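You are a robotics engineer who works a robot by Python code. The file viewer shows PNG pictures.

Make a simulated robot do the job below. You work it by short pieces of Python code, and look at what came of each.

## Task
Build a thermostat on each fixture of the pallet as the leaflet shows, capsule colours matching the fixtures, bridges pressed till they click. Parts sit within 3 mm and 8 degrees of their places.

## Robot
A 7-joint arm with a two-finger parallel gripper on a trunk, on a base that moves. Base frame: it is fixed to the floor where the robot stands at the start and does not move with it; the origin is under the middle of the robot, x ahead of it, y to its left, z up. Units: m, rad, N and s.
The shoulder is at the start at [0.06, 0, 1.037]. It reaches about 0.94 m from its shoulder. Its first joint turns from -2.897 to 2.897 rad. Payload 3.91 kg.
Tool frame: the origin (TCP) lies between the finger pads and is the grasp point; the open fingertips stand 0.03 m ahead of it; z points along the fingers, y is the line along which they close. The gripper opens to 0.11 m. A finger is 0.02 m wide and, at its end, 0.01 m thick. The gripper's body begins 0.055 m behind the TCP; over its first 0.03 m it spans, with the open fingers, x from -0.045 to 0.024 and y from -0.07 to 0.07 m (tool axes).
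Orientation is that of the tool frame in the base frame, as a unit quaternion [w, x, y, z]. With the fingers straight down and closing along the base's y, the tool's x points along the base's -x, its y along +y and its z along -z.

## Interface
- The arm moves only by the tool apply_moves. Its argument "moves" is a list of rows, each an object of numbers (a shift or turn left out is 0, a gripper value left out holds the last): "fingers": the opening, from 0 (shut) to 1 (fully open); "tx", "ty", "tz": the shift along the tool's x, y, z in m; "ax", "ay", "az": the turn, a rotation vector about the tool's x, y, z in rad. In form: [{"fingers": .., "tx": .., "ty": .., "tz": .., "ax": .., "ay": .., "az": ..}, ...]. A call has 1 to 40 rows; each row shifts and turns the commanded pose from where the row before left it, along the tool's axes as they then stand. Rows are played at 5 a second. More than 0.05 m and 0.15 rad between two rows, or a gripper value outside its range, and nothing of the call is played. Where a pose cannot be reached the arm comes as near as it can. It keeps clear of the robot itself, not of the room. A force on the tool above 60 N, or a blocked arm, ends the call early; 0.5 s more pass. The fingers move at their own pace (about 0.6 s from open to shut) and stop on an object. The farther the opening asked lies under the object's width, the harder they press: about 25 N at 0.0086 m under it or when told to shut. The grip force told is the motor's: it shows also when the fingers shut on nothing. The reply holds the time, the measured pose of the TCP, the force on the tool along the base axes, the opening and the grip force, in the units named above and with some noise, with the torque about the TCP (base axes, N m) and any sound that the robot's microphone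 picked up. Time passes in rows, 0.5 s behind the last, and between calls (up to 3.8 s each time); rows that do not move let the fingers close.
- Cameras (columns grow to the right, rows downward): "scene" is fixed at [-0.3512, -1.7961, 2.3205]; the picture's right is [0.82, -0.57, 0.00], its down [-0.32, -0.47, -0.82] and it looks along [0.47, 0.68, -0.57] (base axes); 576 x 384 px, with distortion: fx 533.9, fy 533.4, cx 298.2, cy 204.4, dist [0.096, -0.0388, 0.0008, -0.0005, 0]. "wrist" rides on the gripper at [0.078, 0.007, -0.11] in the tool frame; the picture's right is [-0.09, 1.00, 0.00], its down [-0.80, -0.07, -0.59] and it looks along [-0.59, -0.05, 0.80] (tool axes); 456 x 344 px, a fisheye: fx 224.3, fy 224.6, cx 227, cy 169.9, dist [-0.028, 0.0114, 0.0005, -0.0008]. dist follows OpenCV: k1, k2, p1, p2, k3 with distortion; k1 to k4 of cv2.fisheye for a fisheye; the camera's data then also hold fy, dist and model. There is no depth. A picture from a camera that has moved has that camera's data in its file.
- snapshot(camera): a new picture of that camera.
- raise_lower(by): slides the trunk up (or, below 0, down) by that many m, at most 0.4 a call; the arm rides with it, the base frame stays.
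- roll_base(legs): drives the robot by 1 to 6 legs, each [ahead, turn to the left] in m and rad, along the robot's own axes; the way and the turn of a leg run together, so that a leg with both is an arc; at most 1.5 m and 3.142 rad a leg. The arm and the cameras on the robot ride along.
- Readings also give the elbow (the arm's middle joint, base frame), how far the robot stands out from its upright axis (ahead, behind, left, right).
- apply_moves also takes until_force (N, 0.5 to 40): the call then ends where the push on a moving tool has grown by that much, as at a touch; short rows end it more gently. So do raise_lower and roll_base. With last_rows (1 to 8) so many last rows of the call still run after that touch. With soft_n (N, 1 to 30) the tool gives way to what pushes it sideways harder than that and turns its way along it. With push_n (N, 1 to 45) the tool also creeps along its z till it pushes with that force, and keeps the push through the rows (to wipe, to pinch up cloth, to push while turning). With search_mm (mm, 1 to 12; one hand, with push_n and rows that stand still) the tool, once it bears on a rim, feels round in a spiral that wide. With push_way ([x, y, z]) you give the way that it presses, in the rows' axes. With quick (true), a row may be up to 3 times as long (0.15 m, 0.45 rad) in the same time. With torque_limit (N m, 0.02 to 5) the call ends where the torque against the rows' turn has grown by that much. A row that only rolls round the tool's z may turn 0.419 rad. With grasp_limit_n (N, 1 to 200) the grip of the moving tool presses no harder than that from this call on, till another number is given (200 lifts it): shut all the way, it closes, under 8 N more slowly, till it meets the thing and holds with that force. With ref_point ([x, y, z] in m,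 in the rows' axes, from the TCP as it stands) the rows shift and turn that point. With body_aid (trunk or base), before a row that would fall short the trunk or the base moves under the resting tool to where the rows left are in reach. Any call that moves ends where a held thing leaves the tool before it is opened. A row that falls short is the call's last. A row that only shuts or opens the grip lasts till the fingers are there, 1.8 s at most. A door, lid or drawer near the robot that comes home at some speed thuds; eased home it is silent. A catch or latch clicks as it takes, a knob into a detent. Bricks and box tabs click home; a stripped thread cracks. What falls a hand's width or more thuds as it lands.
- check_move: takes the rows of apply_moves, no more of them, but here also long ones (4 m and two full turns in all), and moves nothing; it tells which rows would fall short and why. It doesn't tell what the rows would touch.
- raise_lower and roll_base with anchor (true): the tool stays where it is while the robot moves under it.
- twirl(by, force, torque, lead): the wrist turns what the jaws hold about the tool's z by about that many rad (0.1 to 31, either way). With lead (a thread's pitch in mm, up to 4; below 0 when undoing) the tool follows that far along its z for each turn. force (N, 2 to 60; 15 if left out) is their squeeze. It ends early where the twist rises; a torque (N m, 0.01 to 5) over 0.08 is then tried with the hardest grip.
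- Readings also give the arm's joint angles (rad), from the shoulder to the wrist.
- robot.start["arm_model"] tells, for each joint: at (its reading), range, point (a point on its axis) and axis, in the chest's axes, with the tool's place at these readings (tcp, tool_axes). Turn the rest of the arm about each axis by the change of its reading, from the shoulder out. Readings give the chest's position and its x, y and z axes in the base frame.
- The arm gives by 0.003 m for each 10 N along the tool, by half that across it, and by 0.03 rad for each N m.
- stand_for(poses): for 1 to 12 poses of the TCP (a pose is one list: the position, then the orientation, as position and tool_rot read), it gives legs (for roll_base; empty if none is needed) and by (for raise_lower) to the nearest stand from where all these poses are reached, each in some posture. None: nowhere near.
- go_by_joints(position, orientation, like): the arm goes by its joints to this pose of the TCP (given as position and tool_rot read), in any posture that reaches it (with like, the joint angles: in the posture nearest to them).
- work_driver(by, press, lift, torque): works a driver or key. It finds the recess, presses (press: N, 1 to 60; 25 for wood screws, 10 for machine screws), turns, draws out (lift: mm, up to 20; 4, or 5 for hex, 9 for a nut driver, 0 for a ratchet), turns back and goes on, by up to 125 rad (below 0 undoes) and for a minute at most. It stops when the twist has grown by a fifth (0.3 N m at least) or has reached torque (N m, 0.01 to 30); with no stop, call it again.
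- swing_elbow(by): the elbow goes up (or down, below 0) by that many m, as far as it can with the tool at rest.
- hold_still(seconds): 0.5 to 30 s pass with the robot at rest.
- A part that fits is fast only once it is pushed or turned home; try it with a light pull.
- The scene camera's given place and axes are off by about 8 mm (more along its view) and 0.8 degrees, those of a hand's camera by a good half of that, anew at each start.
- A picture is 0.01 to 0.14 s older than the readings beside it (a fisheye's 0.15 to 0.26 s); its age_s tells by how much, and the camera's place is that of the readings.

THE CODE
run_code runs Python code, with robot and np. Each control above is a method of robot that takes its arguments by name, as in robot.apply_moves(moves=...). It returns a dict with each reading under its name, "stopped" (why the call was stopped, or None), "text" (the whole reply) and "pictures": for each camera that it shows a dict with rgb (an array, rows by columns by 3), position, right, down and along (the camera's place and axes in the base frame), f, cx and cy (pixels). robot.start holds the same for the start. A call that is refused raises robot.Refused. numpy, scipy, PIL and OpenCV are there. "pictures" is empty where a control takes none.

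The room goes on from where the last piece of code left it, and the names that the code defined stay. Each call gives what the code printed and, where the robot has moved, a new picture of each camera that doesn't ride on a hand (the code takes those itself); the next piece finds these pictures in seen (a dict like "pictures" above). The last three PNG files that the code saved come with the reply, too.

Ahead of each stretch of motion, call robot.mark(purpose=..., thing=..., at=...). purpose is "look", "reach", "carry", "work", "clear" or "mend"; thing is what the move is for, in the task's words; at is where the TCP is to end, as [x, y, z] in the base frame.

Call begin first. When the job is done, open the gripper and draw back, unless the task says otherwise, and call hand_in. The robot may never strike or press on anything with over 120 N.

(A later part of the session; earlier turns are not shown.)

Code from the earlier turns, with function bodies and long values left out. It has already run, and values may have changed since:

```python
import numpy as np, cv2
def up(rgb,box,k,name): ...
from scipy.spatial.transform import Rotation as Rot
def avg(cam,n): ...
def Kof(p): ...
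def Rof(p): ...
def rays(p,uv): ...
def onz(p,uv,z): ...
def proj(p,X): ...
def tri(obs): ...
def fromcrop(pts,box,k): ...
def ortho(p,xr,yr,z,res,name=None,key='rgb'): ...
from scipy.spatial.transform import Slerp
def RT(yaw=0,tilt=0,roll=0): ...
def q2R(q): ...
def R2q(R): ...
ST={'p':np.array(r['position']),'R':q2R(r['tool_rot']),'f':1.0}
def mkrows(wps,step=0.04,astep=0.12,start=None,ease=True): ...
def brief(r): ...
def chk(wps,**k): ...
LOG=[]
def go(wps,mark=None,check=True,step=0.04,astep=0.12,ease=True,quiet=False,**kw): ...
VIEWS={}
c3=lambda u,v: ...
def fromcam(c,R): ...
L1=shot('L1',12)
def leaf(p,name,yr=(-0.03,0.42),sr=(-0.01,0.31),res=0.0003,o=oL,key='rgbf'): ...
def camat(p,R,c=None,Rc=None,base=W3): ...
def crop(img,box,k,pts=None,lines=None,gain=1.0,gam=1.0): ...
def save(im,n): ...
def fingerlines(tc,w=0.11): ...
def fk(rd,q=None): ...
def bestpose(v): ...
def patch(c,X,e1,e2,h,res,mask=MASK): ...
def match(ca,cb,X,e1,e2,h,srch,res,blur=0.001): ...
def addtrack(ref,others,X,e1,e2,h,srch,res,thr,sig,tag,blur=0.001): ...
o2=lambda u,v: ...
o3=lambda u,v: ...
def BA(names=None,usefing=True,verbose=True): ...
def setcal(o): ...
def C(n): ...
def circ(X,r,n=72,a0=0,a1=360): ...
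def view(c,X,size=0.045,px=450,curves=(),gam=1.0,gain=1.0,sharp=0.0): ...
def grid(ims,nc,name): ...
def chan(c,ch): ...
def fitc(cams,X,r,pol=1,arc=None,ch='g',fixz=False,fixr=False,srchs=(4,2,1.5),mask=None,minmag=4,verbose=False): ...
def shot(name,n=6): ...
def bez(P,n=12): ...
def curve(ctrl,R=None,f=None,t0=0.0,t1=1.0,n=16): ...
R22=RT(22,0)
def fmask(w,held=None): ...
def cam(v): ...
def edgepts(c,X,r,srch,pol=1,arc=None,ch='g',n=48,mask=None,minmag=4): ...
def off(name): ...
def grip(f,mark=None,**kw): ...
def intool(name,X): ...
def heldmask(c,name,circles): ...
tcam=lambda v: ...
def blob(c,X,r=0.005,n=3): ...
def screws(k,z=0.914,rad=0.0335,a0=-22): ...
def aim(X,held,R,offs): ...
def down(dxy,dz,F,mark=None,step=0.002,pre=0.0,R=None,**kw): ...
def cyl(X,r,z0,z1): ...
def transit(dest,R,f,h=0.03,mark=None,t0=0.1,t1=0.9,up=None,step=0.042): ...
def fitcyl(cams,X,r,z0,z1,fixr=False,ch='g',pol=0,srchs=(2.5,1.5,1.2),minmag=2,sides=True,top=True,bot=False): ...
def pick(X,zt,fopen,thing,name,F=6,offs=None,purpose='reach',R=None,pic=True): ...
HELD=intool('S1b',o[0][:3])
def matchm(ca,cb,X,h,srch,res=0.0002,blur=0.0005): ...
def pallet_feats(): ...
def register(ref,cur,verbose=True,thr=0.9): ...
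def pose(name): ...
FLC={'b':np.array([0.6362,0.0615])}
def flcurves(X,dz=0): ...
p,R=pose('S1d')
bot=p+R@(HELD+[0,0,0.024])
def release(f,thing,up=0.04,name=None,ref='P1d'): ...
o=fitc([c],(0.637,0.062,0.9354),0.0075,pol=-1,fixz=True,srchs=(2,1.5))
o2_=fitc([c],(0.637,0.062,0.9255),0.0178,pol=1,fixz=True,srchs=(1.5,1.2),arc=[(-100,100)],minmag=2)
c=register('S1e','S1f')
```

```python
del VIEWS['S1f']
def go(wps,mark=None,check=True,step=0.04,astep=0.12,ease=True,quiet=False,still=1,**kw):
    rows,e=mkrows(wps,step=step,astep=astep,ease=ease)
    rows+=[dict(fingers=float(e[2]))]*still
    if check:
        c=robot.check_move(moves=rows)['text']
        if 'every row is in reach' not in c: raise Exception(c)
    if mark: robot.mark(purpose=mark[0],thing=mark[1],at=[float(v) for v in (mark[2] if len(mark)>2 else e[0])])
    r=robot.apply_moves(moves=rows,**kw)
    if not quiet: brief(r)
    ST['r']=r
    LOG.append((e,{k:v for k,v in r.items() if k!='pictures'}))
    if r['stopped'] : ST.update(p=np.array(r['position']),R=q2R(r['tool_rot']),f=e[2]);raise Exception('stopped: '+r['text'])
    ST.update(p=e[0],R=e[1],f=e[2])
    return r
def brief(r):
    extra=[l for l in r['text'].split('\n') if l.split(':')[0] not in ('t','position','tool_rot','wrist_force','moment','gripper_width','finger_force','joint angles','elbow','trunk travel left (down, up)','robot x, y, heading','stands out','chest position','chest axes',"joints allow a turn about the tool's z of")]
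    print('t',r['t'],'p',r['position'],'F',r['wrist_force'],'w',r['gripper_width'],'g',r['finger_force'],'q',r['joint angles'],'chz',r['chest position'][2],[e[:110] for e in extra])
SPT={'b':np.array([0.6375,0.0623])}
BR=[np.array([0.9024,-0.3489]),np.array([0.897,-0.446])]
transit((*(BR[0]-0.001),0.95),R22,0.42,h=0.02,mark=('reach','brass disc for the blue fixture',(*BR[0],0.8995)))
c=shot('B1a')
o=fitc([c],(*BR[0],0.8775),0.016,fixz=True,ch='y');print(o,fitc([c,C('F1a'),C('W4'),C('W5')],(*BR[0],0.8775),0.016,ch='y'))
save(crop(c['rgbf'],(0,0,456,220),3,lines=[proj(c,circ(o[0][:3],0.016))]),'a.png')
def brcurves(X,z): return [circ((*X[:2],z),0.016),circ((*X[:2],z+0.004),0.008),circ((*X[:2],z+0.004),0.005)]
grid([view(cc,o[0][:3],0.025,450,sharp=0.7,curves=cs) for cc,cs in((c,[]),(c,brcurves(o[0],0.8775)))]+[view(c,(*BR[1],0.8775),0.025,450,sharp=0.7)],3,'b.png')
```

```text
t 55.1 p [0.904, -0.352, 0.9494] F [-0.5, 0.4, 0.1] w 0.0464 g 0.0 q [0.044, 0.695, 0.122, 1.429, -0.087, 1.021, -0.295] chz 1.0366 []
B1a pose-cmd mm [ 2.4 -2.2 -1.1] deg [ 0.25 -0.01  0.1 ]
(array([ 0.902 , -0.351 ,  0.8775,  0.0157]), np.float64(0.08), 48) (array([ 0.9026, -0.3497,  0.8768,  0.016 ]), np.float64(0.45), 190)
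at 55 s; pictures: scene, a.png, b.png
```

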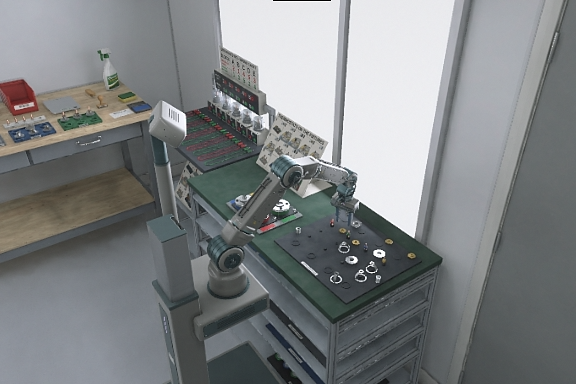

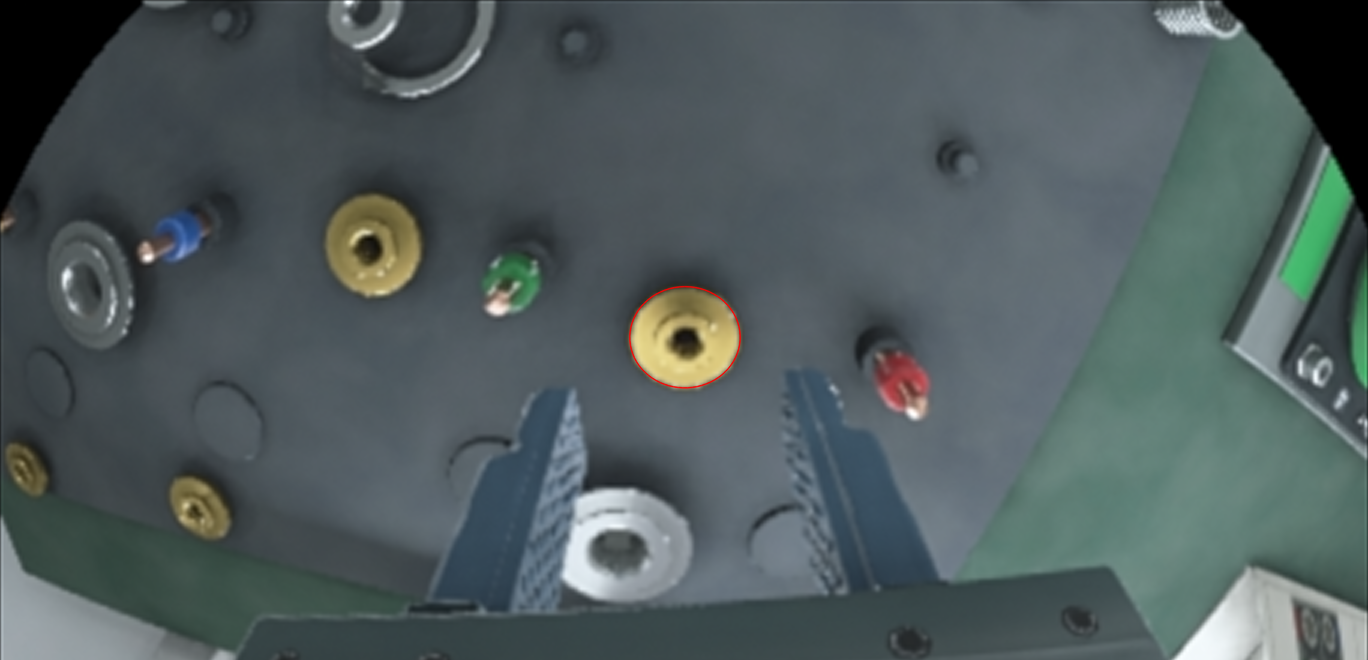

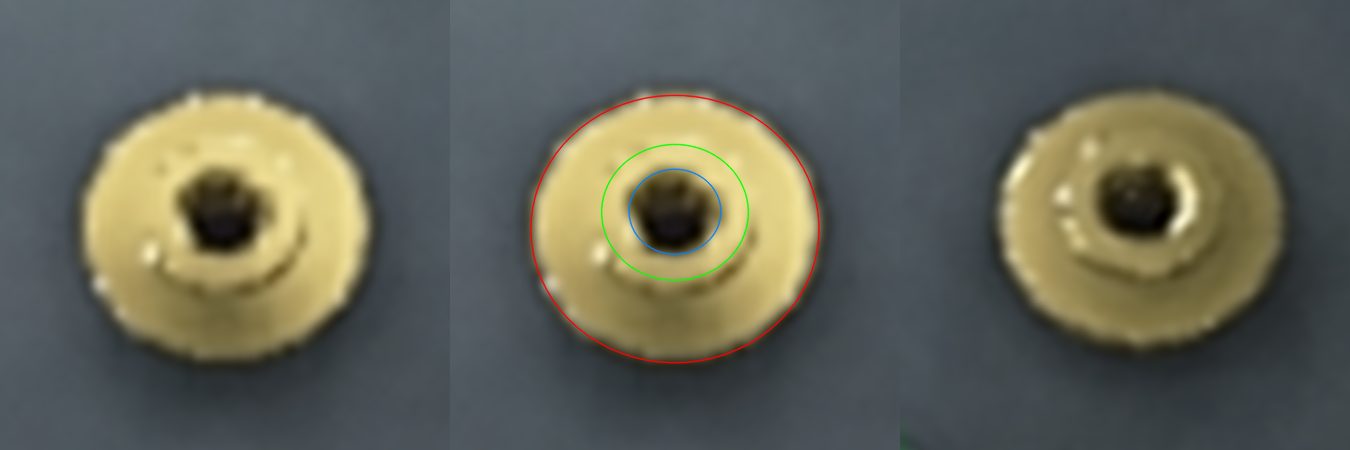

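```python
print(fitc([c],(*BR[1],0.8775),0.016,fixz=True,ch='y'), fitc([C('F1a')],(*BR[1],0.8775),0.016,fixz=True,ch='y'),fitc([C('F1a')],(*BR[0],0.8775),0.016,fixz=True,ch='y'),fitc([C('F1c')],(*BR[1],0.8775),0.016,fixz=True,ch='y'))
def resync(name):
    "re-anchor my record of the commanded pose on the measured one"
    p,R=VIEWS[name]['pose'];ST['p']=p.copy()
X=o[0][:2]
tg=np.array([*X,0.8998])-off('B1a')
go(curve([np.r_[tg[:2],0.93],tg],None,0.385,t1=0.6),('reach','brass disc for the blue fixture',(*X,0.8995)),step=0.02)
c=shot('B1b',4)
o=fitc([c],(*X,0.8775),0.016,fixz=True,ch='y');print(o,pose('B1b')[0],intool('B1b',o[0][:3]))
save(crop(c['rgbf'],(150,70,310,210),6,lines=[proj(c,circ(o[0][:3],0.016))]),'a.png')
```

```text
(array([ 0.8964, -0.4482,  0.8775,  0.0158]), np.float64(0.11), 48) (array([ 0.8978, -0.4457,  0.8775,  0.0169]), np.float64(0.11), 30) (array([ 0.9026, -0.3491,  0.8775,  0.0158]), np.float64(0.1), 48) (array([ 0.8949, -0.4474,  0.8775,  0.016 ]), np.float64(0.19), 48)
t 56.3 p [0.9011, -0.3491, 0.9019] F [0.4, -0.3, 0.6] w 0.0437 g 0.1 q [0.037, 0.749, 0.115, 1.48, -0.094, 0.916, -0.286] chz 1.0366 []
B1b pose-cmd mm [ 1.3 -0.3  0.4] deg [ 0.22 -0.04  0.11]
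(array([ 0.9022, -0.3486,  0.8775,  0.0157]), np.float64(0.09), 48) [ 0.9009 -0.3491  0.9013] [-0.0013 -0.0001  0.0238]
at 56 s; pictures: scene, a.png
```

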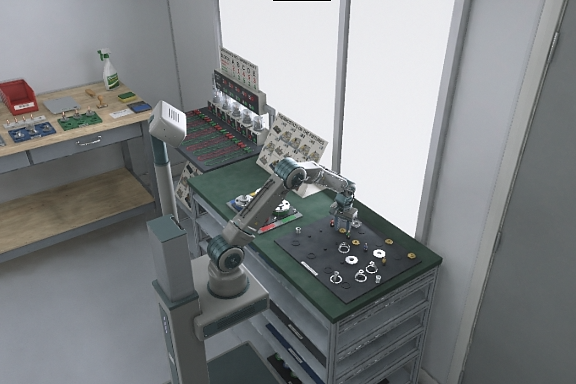

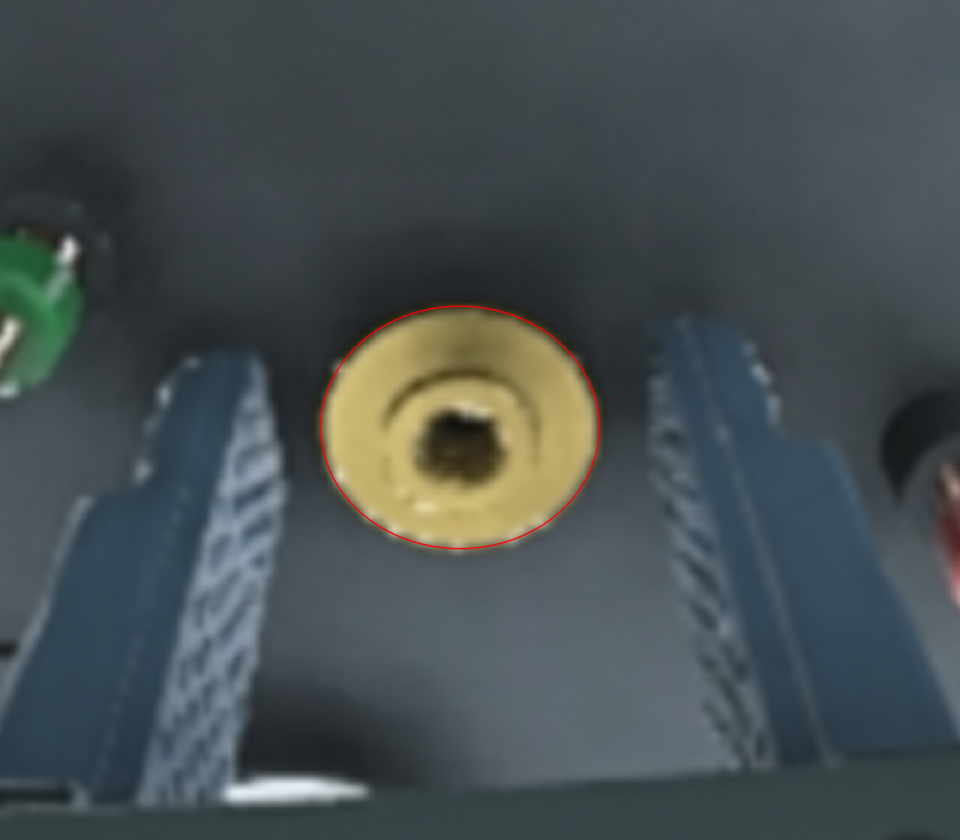

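```python
def mkrows(wps,step=0.04,astep=0.12,start=None,ease=True):
    p0,Rr,f0=(ST['p'],ST['R'],ST['f']) if start is None else start
    P=[np.array(p0,float)];Rs=[Rr];F=[f0]
    for p,R,f in wps:
        P.append(np.array(p,float));Rs.append(Rs[-1] if R is None else R);F.append(F[-1] if f is None else f)
    L=[0]
    for i in range(1,len(P)):
        a=Rot.from_matrix(Rs[i-1].T@Rs[i]).magnitude()
        L.append(L[-1]+max(np.linalg.norm(P[i]-P[i-1])/step,a/astep,1e-6))
    tot=L[-1]
    if ease and tot>4:
        h,t=[0.3,0.7],[0.75,0.45,0.15];w=np.array(h+[1.]*int(np.ceil(tot-sum(h)-sum(t)))+t)
    elif ease and tot>1.0:
        w=np.array([0.5]+[1.]*max(1,int(np.ceil(tot-1.25)))+[0.55,0.2])
    else:
        w=np.ones(max(1,int(np.ceil(tot-1e-6))))
    s=np.cumsum(w)/w.sum()*tot; s[-1]=tot
    sl=Slerp(L,Rot.from_matrix(np.array(Rs))); P=np.array(P)
    rows=[];pp=P[0];RR=Rs[0]
    for si in s:
        p=np.array([np.interp(si,L,P[:,k]) for k in range(3)]);R=sl(min(si,L[-1])).as_matrix()
        t=RR.T@(p-pp);a=Rot.from_matrix(RR.T@R).as_rotvec()
        rows.append(dict(tx=float(t[0]),ty=float(t[1]),tz=float(t[2]),ax=float(a[0]),ay=float(a[1]),az=float(a[2]),fingers=float(np.clip(np.interp(si,L,F),0,1))))
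        pp,RR=p,R
    return rows,(pp,RR,F[-1])
def sinkgrip(d,F,mark=None):
    rows,e=mkrows([(ST['p']+d,None,None)],step=0.005,ease=False)
    if mark: robot.mark(purpose=mark[0],thing=mark[1],at=[float(v) for v in e[0]])
    r=robot.apply_moves(moves=rows+[dict(fingers=ST['f']),dict(fingers=0.0)],grasp_limit_n=F);brief(r);ST.update(p=e[0],f=0.0,r=r);return r
sinkgrip(np.array([0.0008,0.0003,-0.0025]),5,('reach','brass disc for the blue fixture'))
c=shot('B1c',4)
o=fitc([c],(*X,0.8775),0.016,fixz=True,ch='y');HELD=intool('B1c',o[0][:3]);print(o,pose('B1c')[0],HELD)
save(crop(c['rgbf'],(150,70,310,210),6,lines=[proj(c,circ(o[0][:3],0.016))]),'a.png')
```

```text
t 58.0 p [0.9025, -0.3484, 0.8997] F [0.7, 0.5, -0.3] w 0.0307 g 6.1 q [0.033, 0.757, 0.115, 1.473, -0.096, 0.916, -0.284] chz 1.0366 ['mean force: [-0.02, 0.11, -0.01]']
B1c pose-cmd mm [1.7 0.4 0.7] deg [ 0.21 -0.    0.18]
(array([ 0.9025, -0.3479,  0.8775,  0.016 ]), np.float64(0.08), 27) [ 0.9021 -0.3481  0.8991] [-0.0004  0.      0.0216]
at 58 s; pictures: scene, a.png
```

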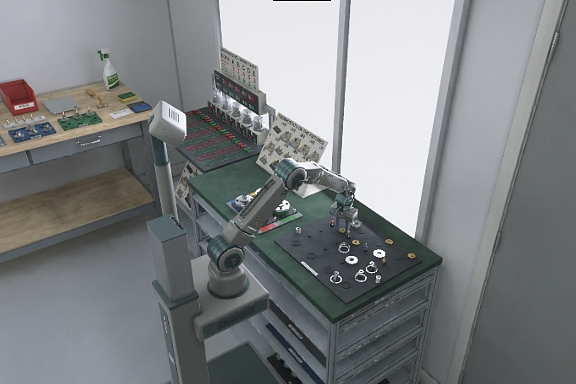

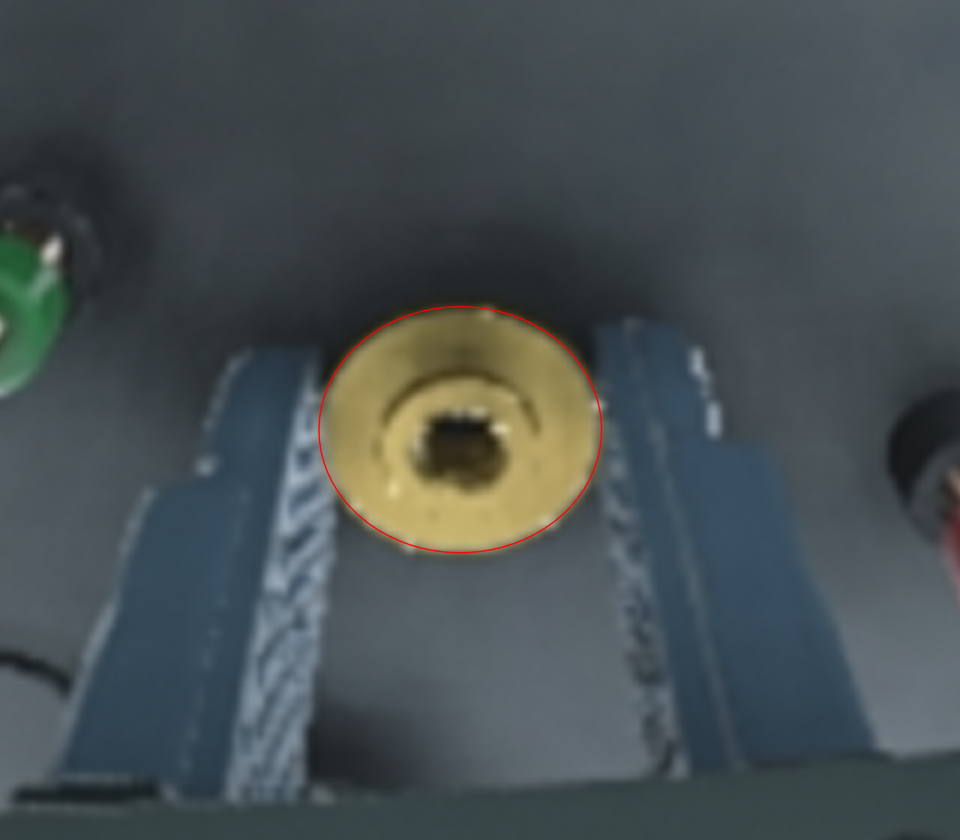

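```python
def transit(dest,R,f,h=0.03,mark=None,t0=0.1,t1=0.9,up=None,step=0.042,still=2):
    p=ST['p'];dest=np.array(dest,float);zt=max(p[2],dest[2])+h
    if up: 
        w=[(p+[0,0,up],None,None)];sv=dict(ST);ST['p']=p+[0,0,up];w+=curve([np.r_[p[:2],zt],np.r_[dest[:2],zt],dest],R,f,t0,t1,n=24);ST.update(sv)
    else: w=curve([np.r_[p[:2],zt],np.r_[dest[:2],zt],dest],R,f,t0,t1,n=24)
    return go(w,mark,step=step,still=still)
tg=aim((*SPT['b'],0.949),HELD,R22,np.array([0.001,0.0,0.0003]))
transit(tg,R22,0,h=0.045,up=0.045,mark=('carry','brass disc to the blue fixture',(*SPT['b'],0.958)))
c=shot('B1d');heldmask(c,'B1d',[(HELD,0.017)]);c=register('P1d','B1d')
o=fitc([tcam(VIEWS['B1d'])],HELD,0.016,fixz=True,ch='y',srchs=(2,1.5));print(o,HELD)
p,R=pose('B1d');bot=p+R@HELD;print('rim',bot,'err mm',(SPT['b']-bot[:2])*1000,'off',(p-ST['p'])*1000)
grid([view(c,(*FLC['b'],0.94),0.04,650,sharp=0.7,curves=cs) for cs in([],flcurves(SPT['b'])[:2]+[circ((*SPT['b'],0.9354),0.0098)]+brcurves(bot,bot[2]))],2,'a.png')
```

```text
t 61.7 p [0.6367, 0.0628, 0.9713] F [0.6, 0.4, -0.7] w 0.0307 g 6.1 q [-0.759, 0.553, 0.244, 1.63, -0.154, 0.974, 0.663] chz 1.0366 ['mean force: [-0.13, 0.21, -0.33]']
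B1d pose-cmd mm [0.4 0.7 0.3] deg [ 0.17 -0.05  0.11]
reg B1d [-0.38 -0.71  0.33  0.    0.01  0.07] 21 0.16
(array([0.0001, 0.    , 0.0216, 0.0158]), np.float64(0.22), 28) [-0.0004  0.      0.0216]
rim [0.6365 0.0623 0.9494] err mm [ 0.9796 -0.027 ] off [ 0.0049 -0.0384  0.6719]
at 62 s; pictures: scene, a.png
```

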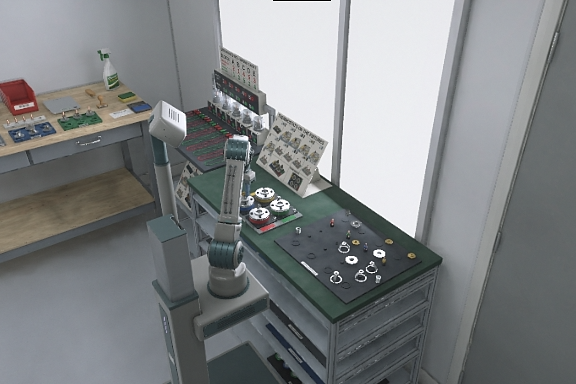

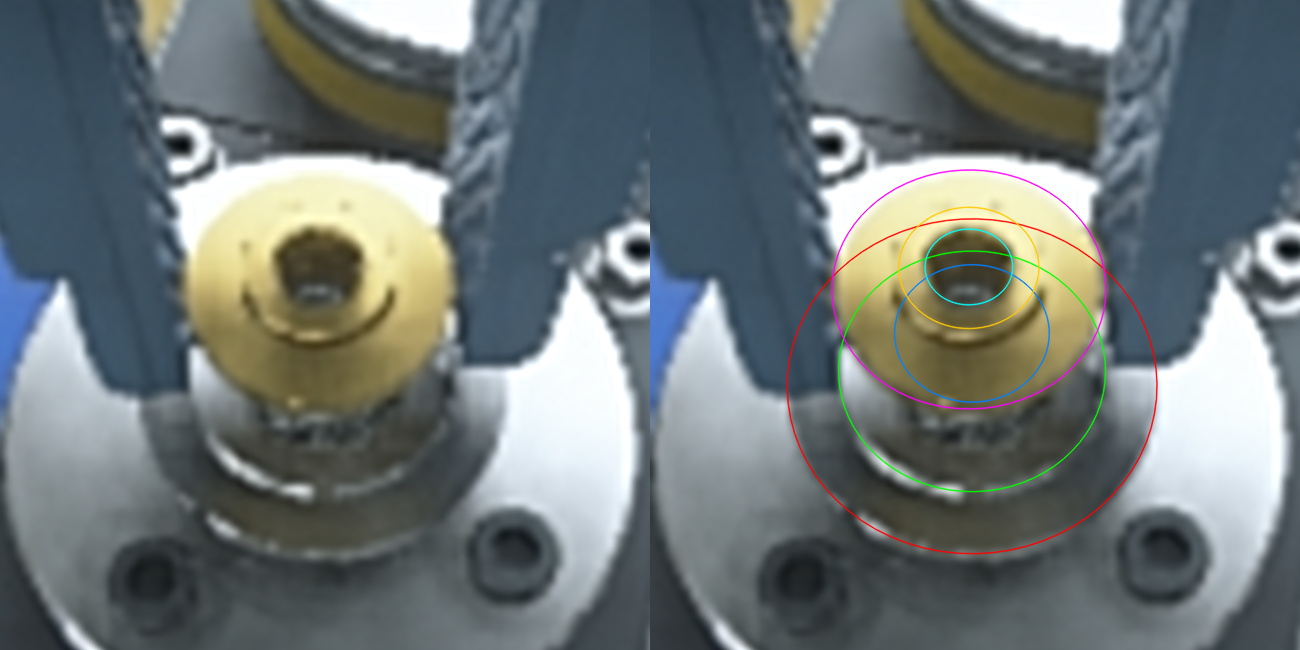

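```python
HELD=o[0][:3].copy()
r=down((0.0007,0.0),0.017,2.2,('carry','brass disc onto the spring, blue fixture',(*SPT['b'],0.958)),pre=0.0015)
c=shot('B1e');heldmask(c,'B1e',[(HELD,0.017)]);c=register('P1d','B1e')
o=fitc([tcam(VIEWS['B1e'])],HELD,0.016,fixz=True,ch='y',srchs=(2,1.5));print(o,HELD)
p,R=pose('B1e');bot=p+R@HELD;print('rim',bot,'err mm',(SPT['b']-bot[:2])*1000,'off',(p-ST['p'])*1000)
grid([view(c,(*FLC['b'],0.94),0.04,650,sharp=0.7,curves=cs) for cs in([],flcurves(SPT['b'])[:2]+brcurves(bot,bot[2]))],2,'a.png')
```

```text
t 63.9 p [0.6368, 0.0627, 0.9584] F [0.3, -0.4, 1.1] w 0.0307 g 5.2 q [-0.761, 0.571, 0.241, 1.635, -0.157, 0.951, 0.663] chz 1.0366 ['stopped in row 8: the force on the tool changed by as much as was asked; the commanded pose now lies on the ro']
B1e pose-cmd mm [ 0.7  1.4 -0.1] deg [ 0.17 -0.    0.19]
reg B1e [ 0.36 -0.75  0.53  0.01 -0.02 -0.02] 18 0.15
(array([-0.0003, -0.    ,  0.0216,  0.0159]), np.float64(0.22), 27) [0.0001 0.     0.0216]
rim [0.6379 0.0628 0.9375] err mm [-0.3765 -0.5498] off [1.0848 0.6389 0.3968]
at 64 s; pictures: scene, a.png
```

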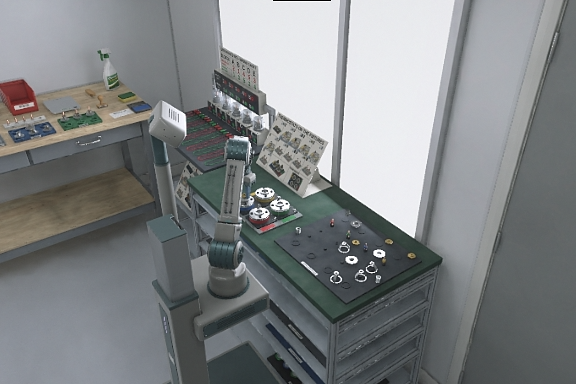

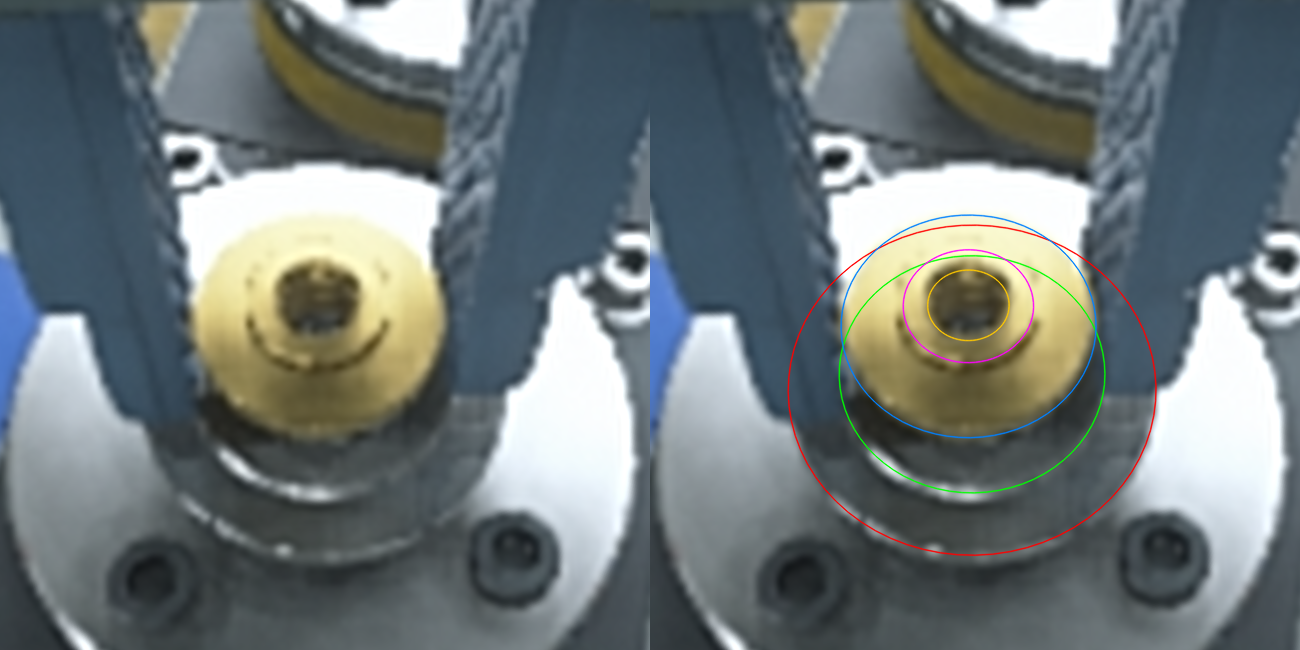

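```python
def release(f,thing,up=0.04,name=None,ref='P1d'):
    robot.mark(purpose='clear',thing=thing,at=[float(v) for v in ST['p']+[0,0,up]])
    rows,e=mkrows([(ST['p']+[0,0,up],None,None)],step=0.02,start=(ST['p'],ST['R'],f))
    r=robot.apply_moves(moves=[dict(fingers=f)]+rows+[dict(fingers=f)]);brief(r);ST.update(p=e[0],R=e[1],f=f,r=r)
    if name:
        shot(name);return register(ref,name)
c=release(0.40,'brass disc on the blue fixture',0.035,'B1f')
o=fitc([c],(0.6379,0.0628,0.937),0.016,fixz=True,ch='y',srchs=(2,1.5));print(o)
oh=fitc([c],(0.6379,0.0628,0.941),0.005,fixz=True,pol=-1,srchs=(2,1.5));print(oh)
grid([view(c,(*FLC['b'],0.94),0.04,650,sharp=0.7,curves=cs) for cs in([],flcurves(SPT['b'])[:2]+brcurves(o[0],0.937))],2,'a.png')
XB=np.array([0.891,-0.508])
def capc(X,z0=0.869): return [circ((*X[:2],z0+h),r) for h,r in((0,0.0075),(0.010,0.0075),(0.023,0.007),(0.033,0.007),(0.046,0.0035))]
grid([view(C(n),(*XB,0.893),0.032,450,sharp=0.7,curves=capc(XB)) for n in('F1b','T0','B1a','B1c','W3','F1c')],3,'b.png')
```

```text
t 65.8 p [0.6372, 0.062, 0.9957] F [-0.4, 0.2, 0.2] w 0.0436 g 0.1 q [-0.754, 0.525, 0.248, 1.6, -0.143, 1.031, 0.651] chz 1.0366 []
B1f pose-cmd mm [ 0.8 -0.1  1.5] deg [ 0.18 -0.03  0.12]
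reg B1f [-0.06  0.2   0.23 -0.03 -0.03  0.06] 24 0.09
(array([0.6383, 0.0633, 0.937 , 0.0156]), np.float64(0.1), 48)
(array([0.6387, 0.0631, 0.941 , 0.005 ]), np.float64(0.3), 48)
at 66 s; pictures: scene, a.png, b.png
```

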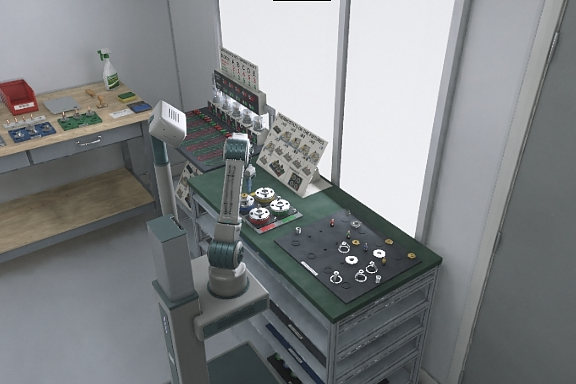

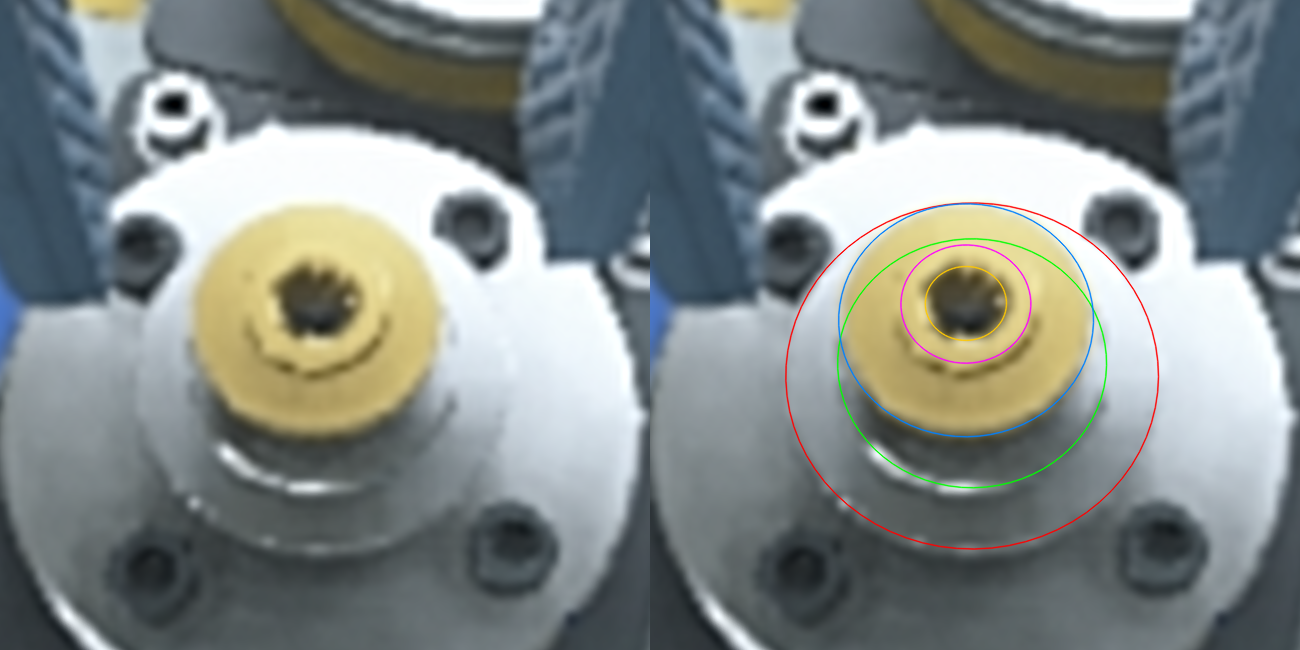

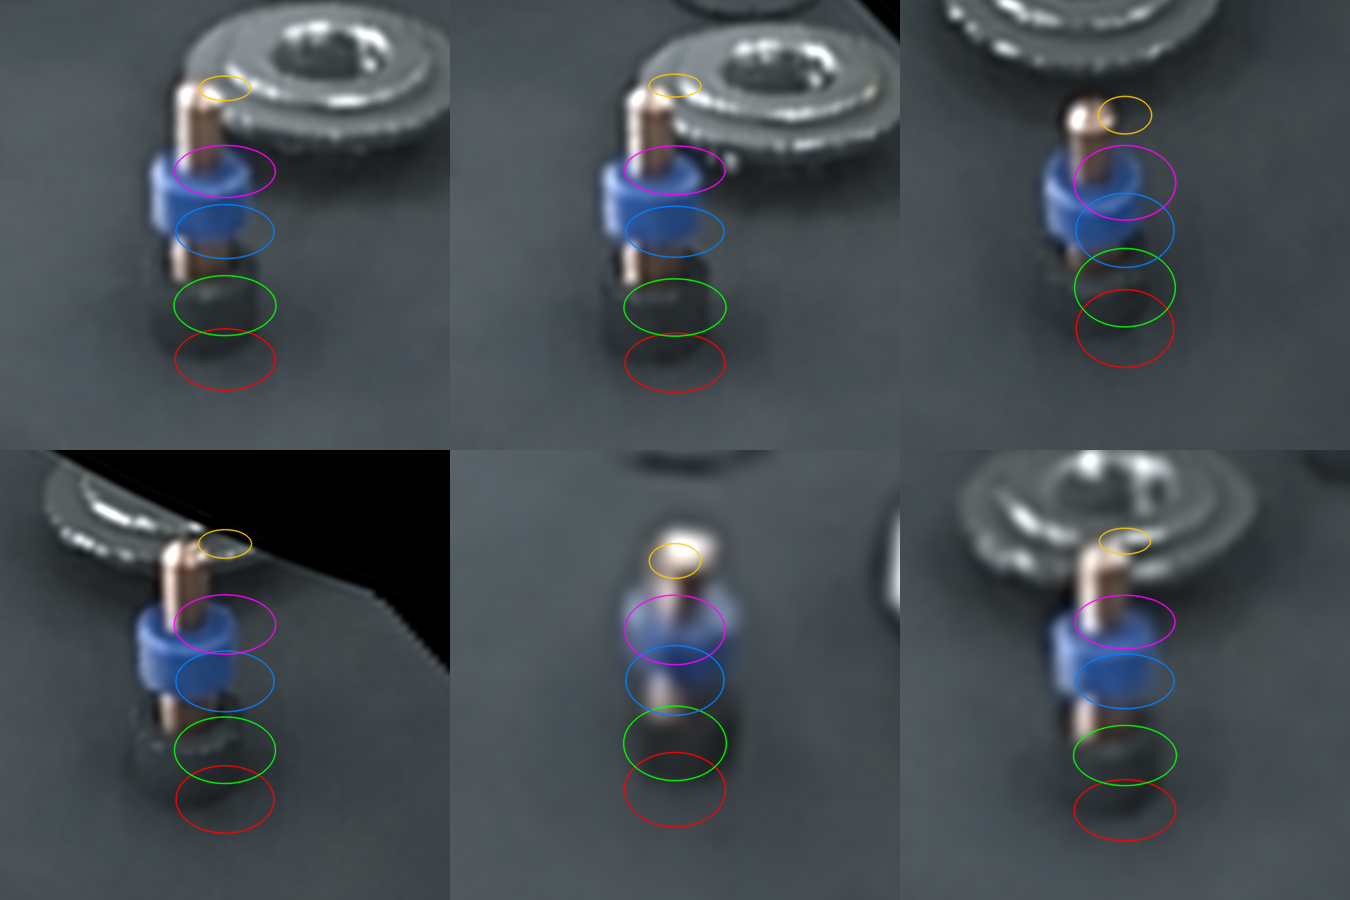

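```python
BH={'b':np.array([0.6384,0.0632])}
bk=view.back[-6:];ns=('F1b','T0','B1a','B1c','W3','F1c')
top=tri([(C(n),bk[i](*uv)) for i,(n,uv) in enumerate(zip(ns,[(198,92),(200,95),(190,113),(185,98),(237,95),(203,100)]))]);print(top)
bod=tri([(C(n),bk[i](*uv)) for i,(n,uv) in enumerate(zip(ns,[(201,171),(203,172),(193,180),(186,175),(232,165),(204,178)]))]);print(bod)
XB=(top[0][:2]+bod[0][:2])/2
def capc(X,z0=0.869): return [circ((*X[:2],z0+h),r) for h,r in((0,0.008),(0.011,0.008),(0.0215,0.007),(0.0295,0.007),(0.0425,0.0033))]+[circ((*X[:2],z0+0.011),0.004)]
grid([view(C(n),(*XB,0.893),0.032,450,sharp=0.7,curves=capc(XB),gam=0.7) for n in ns],3,'b.png')
leaf(L1,'a.png',yr=(-0.01,0.05),sr=(0.155,0.18),res=0.00005)
```

```text
(array([ 0.8966, -0.5091,  0.9118]), [array([-0.5, -0.4]), array([-0.7,  0.3]), array([ 0.2, -0. ]), array([ 0., -1.]), array([ 0.2, -0.5]), array([0.6, 1.1])])
(array([ 0.8961, -0.5087,  0.8994]), [array([-0.2, -0.2]), array([-0.1,  0.1]), array([ 0., -0.]), array([-0.2, -1.4]), array([ 0.1, -0.2]), array([0.5, 1. ])])
at 66 s; pictures: b.png, a.png
```

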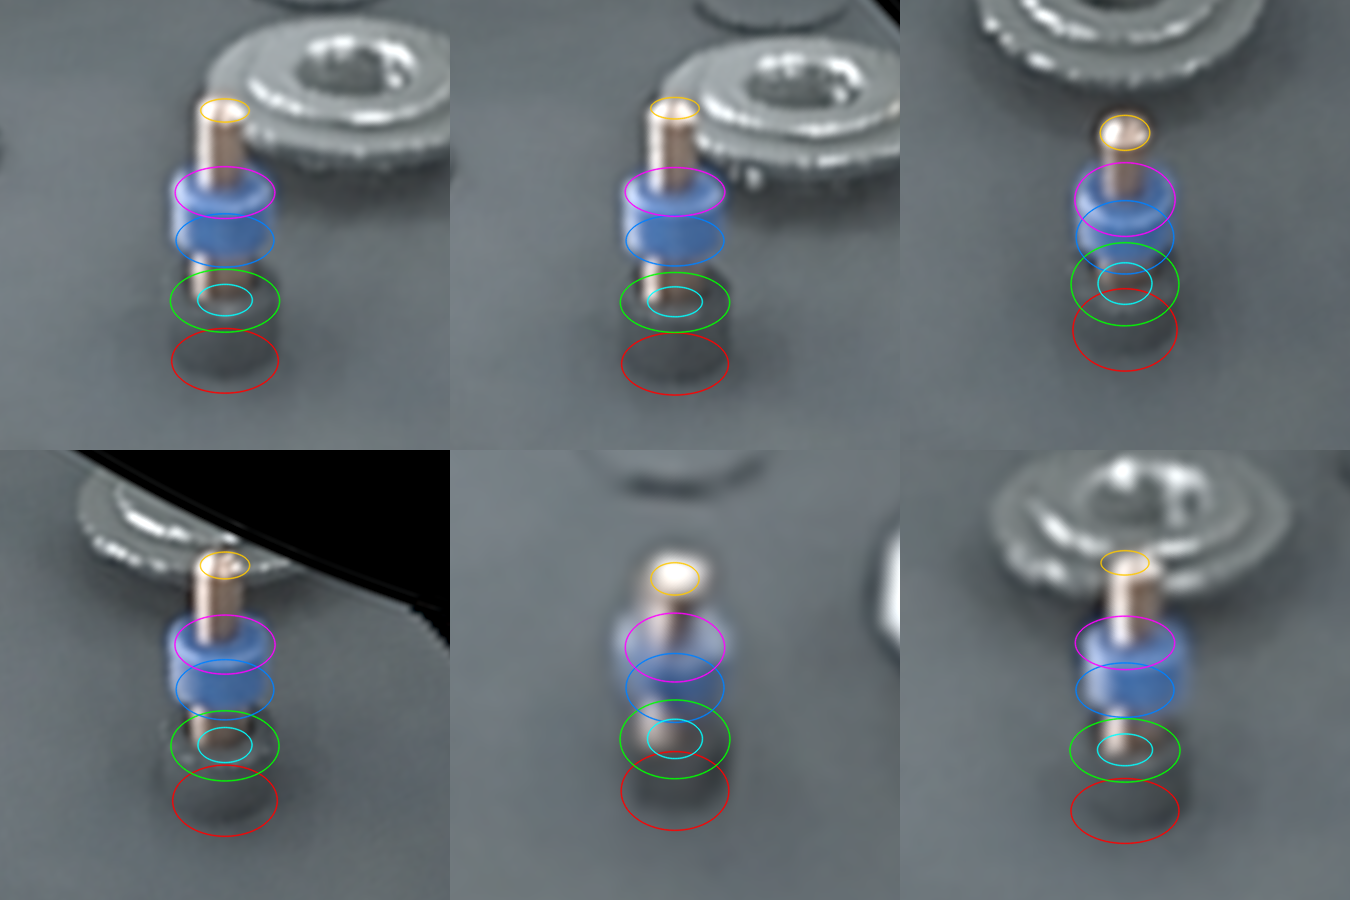

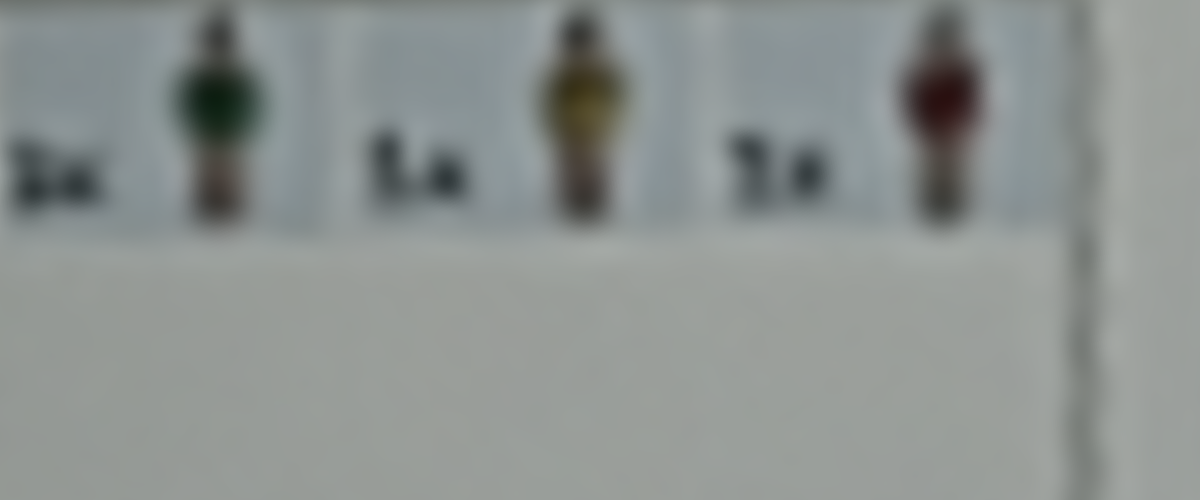

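```python
CAP={'b':XB}
transit((*(XB-[0.0015,0]),0.955),R22,0.27,h=0.03,mark=('reach','blue capsule',(*XB,0.9205)))
c=shot('C1a')
chb=lambda f:f[...,2]-(f[...,0]+f[...,1])/2
CH={'b':chb,'r':lambda f:f[...,0]-(f[...,1]+f[...,2])/2,'g':lambda f:f[...,1]-(f[...,0]+f[...,2])/2,'y':lambda f:(f[...,0]+f[...,1])/2-f[...,2]}
o=fitcyl([c],XB,0.007,0.891,0.8995,ch=chb,pol=1,top=False,bot=True);print(o)
def capc(X,z0=0.891): return [circ((*X[:2],z0+h),r) for h,r in((-0.011,0.0045),(0,0.007),(0.0085,0.007),(0.021,0.003))]
grid([view(c,(*XB,0.895),0.025,600,sharp=0.7,curves=cs,gam=0.8) for cs in([],capc(o[0]))],2,'a.png')
save(crop(c['rgbf'],(0,0,456,220),3),'b.png')
```

```text
t 69.9 p [0.896, -0.5083, 0.9569] F [0.2, 0.1, 1.4] w 0.0312 g 0.1 q [0.251, 0.703, 0.037, 1.382, -0.028, 1.052, -0.597] chz 1.0366 ['mean force: [0.41, 0.13, -0.01]']
C1a pose-cmd mm [2.  0.7 2.4] deg [-0.06 -0.21 -0.1 ]
(array([ 0.8974, -0.5091,  0.0069]), np.float64(0.04), 45)
at 70 s; pictures: scene, a.png, b.png
```

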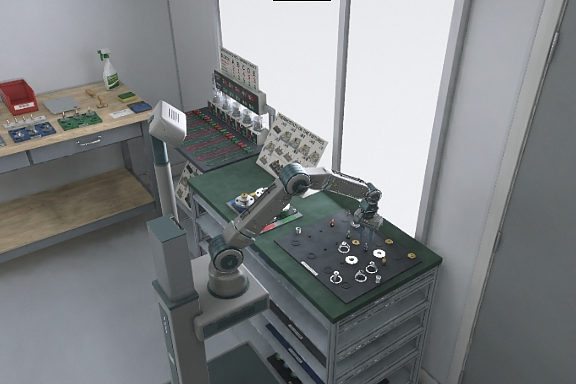

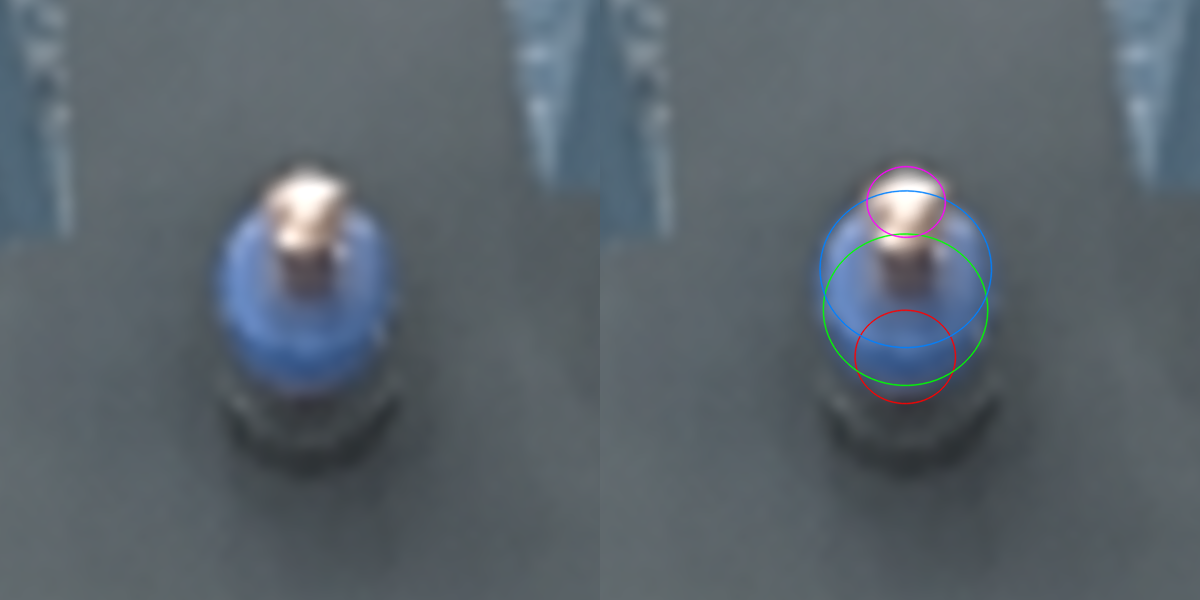

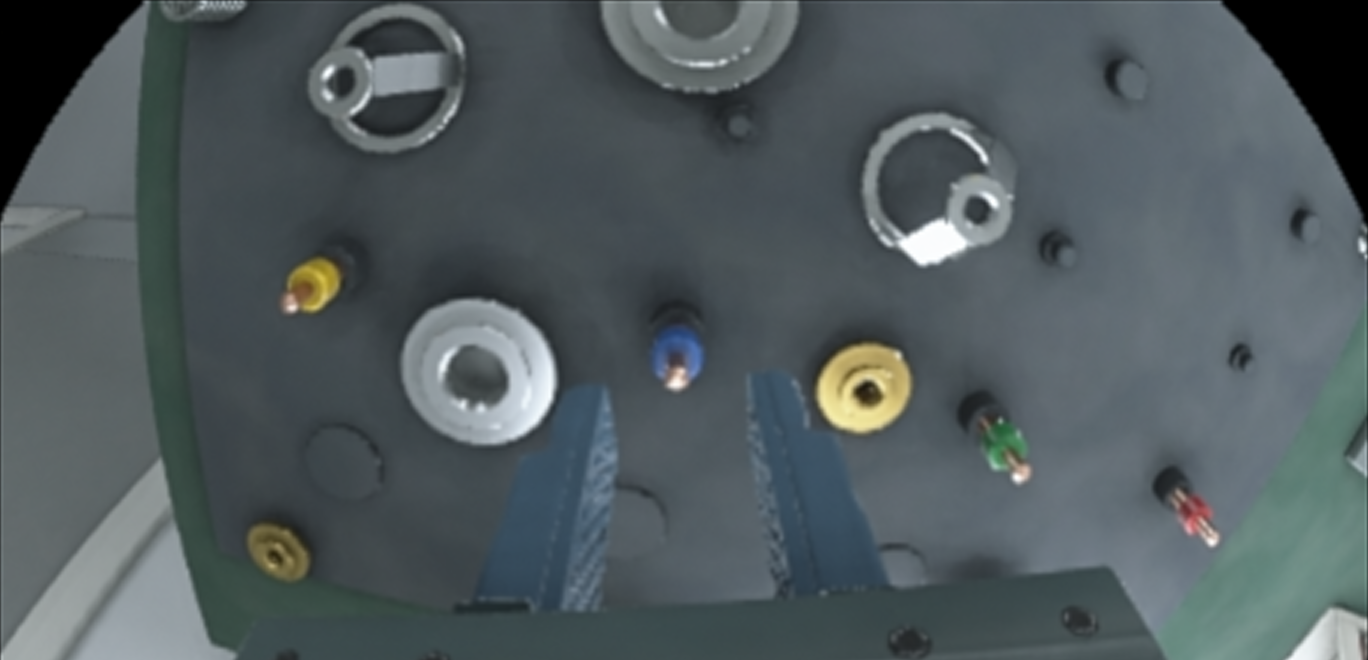

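```python
X=np.array([0.8971,-0.5091])
tg=np.array([*X,0.921])-np.array([0.0018,0.0007,0.0013])
go(curve([np.r_[tg[:2],0.94],tg],None,0.23,t1=0.6),('reach','blue capsule',(*X,0.9205)),step=0.02)
c=shot('C1b',4)
o=fitcyl([c],X,0.007,0.891,0.8995,ch=chb,pol=1,top=False,bot=True);print(o,pose('C1b')[0],intool('C1b',(*o[0][:2],0.891)))
grid([view(c,(*XB,0.895),0.025,600,sharp=0.7,curves=cs,gam=0.8) for cs in([],capc(o[0]))],2,'a.png')
```

```text
t 71.3 p [0.896, -0.509, 0.9218] F [0.3, 0.4, 0.7] w 0.0262 g 0.1 q [0.253, 0.749, 0.037, 1.408, -0.03, 0.983, -0.597] chz 1.0366 []
C1b pose-cmd mm [0.8 0.5 2. ] deg [-0.04 -0.08 -0.09]
(array([ 0.8966, -0.5087,  0.0067]), np.float64(0.04), 44) [ 0.8961 -0.5093  0.9217] [-0.0006  0.0005  0.0307]
at 71 s; pictures: scene, a.png
```

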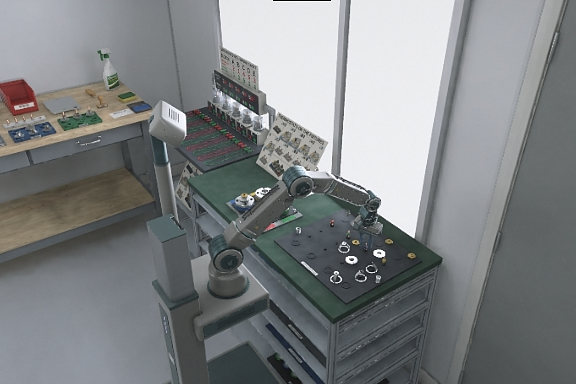

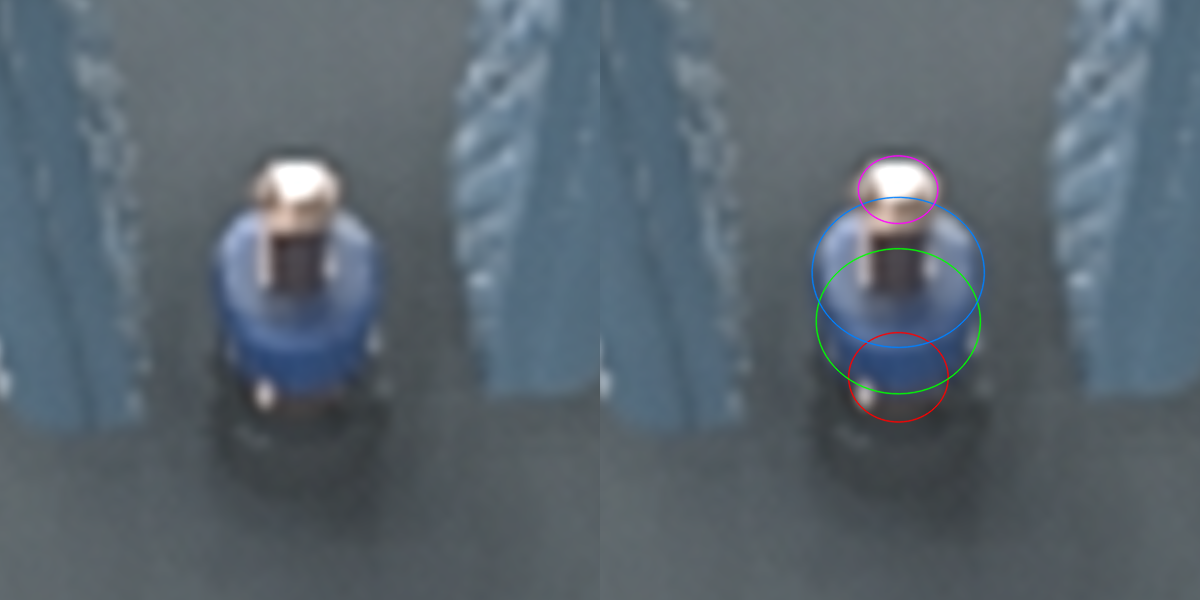

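```python
sinkgrip(np.array([0.0,0.0004,-0.0015]),7,('reach','blue capsule'))
c=shot('C1c',4)
o=fitcyl([dict(c,mask=fmask(0.03))],X,0.007,0.891,0.8995,ch=chb,pol=1,top=False,bot=True,sides=False,fixr=True);HELD=intool('C1c',(*o[0][:2],0.891));print(o,pose('C1c')[0],HELD)
im1=[view(c,(*XB,0.895),0.025,600,sharp=0.7,curves=cs,gam=0.8) for cs in([],capc(o[0]))]
grid(im1,2,'a.png')
assert 0.011<ST['r']['gripper_width']<0.016
tg=aim((*BH['b'],0.941+0.021+0.008),HELD,R22,np.array([0.0005,0.0003,0.0005]))
transit(tg,R22,0,h=0.03,up=0.04,mark=('carry','blue capsule to the blue fixture',(*BH['b'],0.970)))
c=shot('C1d');heldmask(c,'C1d',[(HELD,0.008)]);c=register('B1f','C1d')
p,R=pose('C1d');bot=p+R@HELD;print('body bottom',bot,'err mm',(BH['b']-bot[:2])*1000,'off',(p-ST['p'])*1000)
def capc(X,z0=0.891): return [circ((*X[:2],z0+h),r) for h,r in((-0.020,0.0042),(0,0.007),(0.0085,0.007),(0.021,0.003))]
grid([view(c,(*BH['b'],0.955),0.03,650,sharp=0.7,curves=cs,gam=0.8) for cs in([],capc(bot,bot[2])+brcurves(BH['b'],0.937)[::2])],2,'b.png')
```

```text
t 73.0 p [0.8966, -0.5095, 0.9201] F [0.4, 0.5, 0.4] w 0.0129 g 7.2 q [0.251, 0.752, 0.035, 1.408, -0.03, 0.981, -0.595] chz 1.0366 ['mean force: [0.16, -0.07, -0.17]']
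C1c pose-cmd mm [1.6 0.1 1.7] deg [-0.05 -0.01 -0.18]
(array([ 0.8977, -0.5094,  0.007 ]), np.float64(0.18), 15) [ 0.8969 -0.5093  0.9199] [-0.0007 -0.0004  0.0289]
t 77.3 p [0.6384, 0.0614, 0.9981] F [0.1, -0.2, 0.1] w 0.0126 g 7.6 q [-0.754, 0.525, 0.25, 1.588, -0.145, 1.047, 0.658] chz 1.0366 ['mean force: [-0.15, 0.22, -0.38]']
C1d pose-cmd mm [ 1.6 -0.6  0.1] deg [-0.05 -0.05 -0.17]
reg C1d [-0.07 -0.47  1.38 -0.08 -0.01  0.06] 23 0.08
body bottom [0.6395 0.0618 0.971 ] err mm [-1.051   1.4191] off [ 1.5229 -1.0541  1.4824]
at 77 s; pictures: scene, a.png, b.png
```

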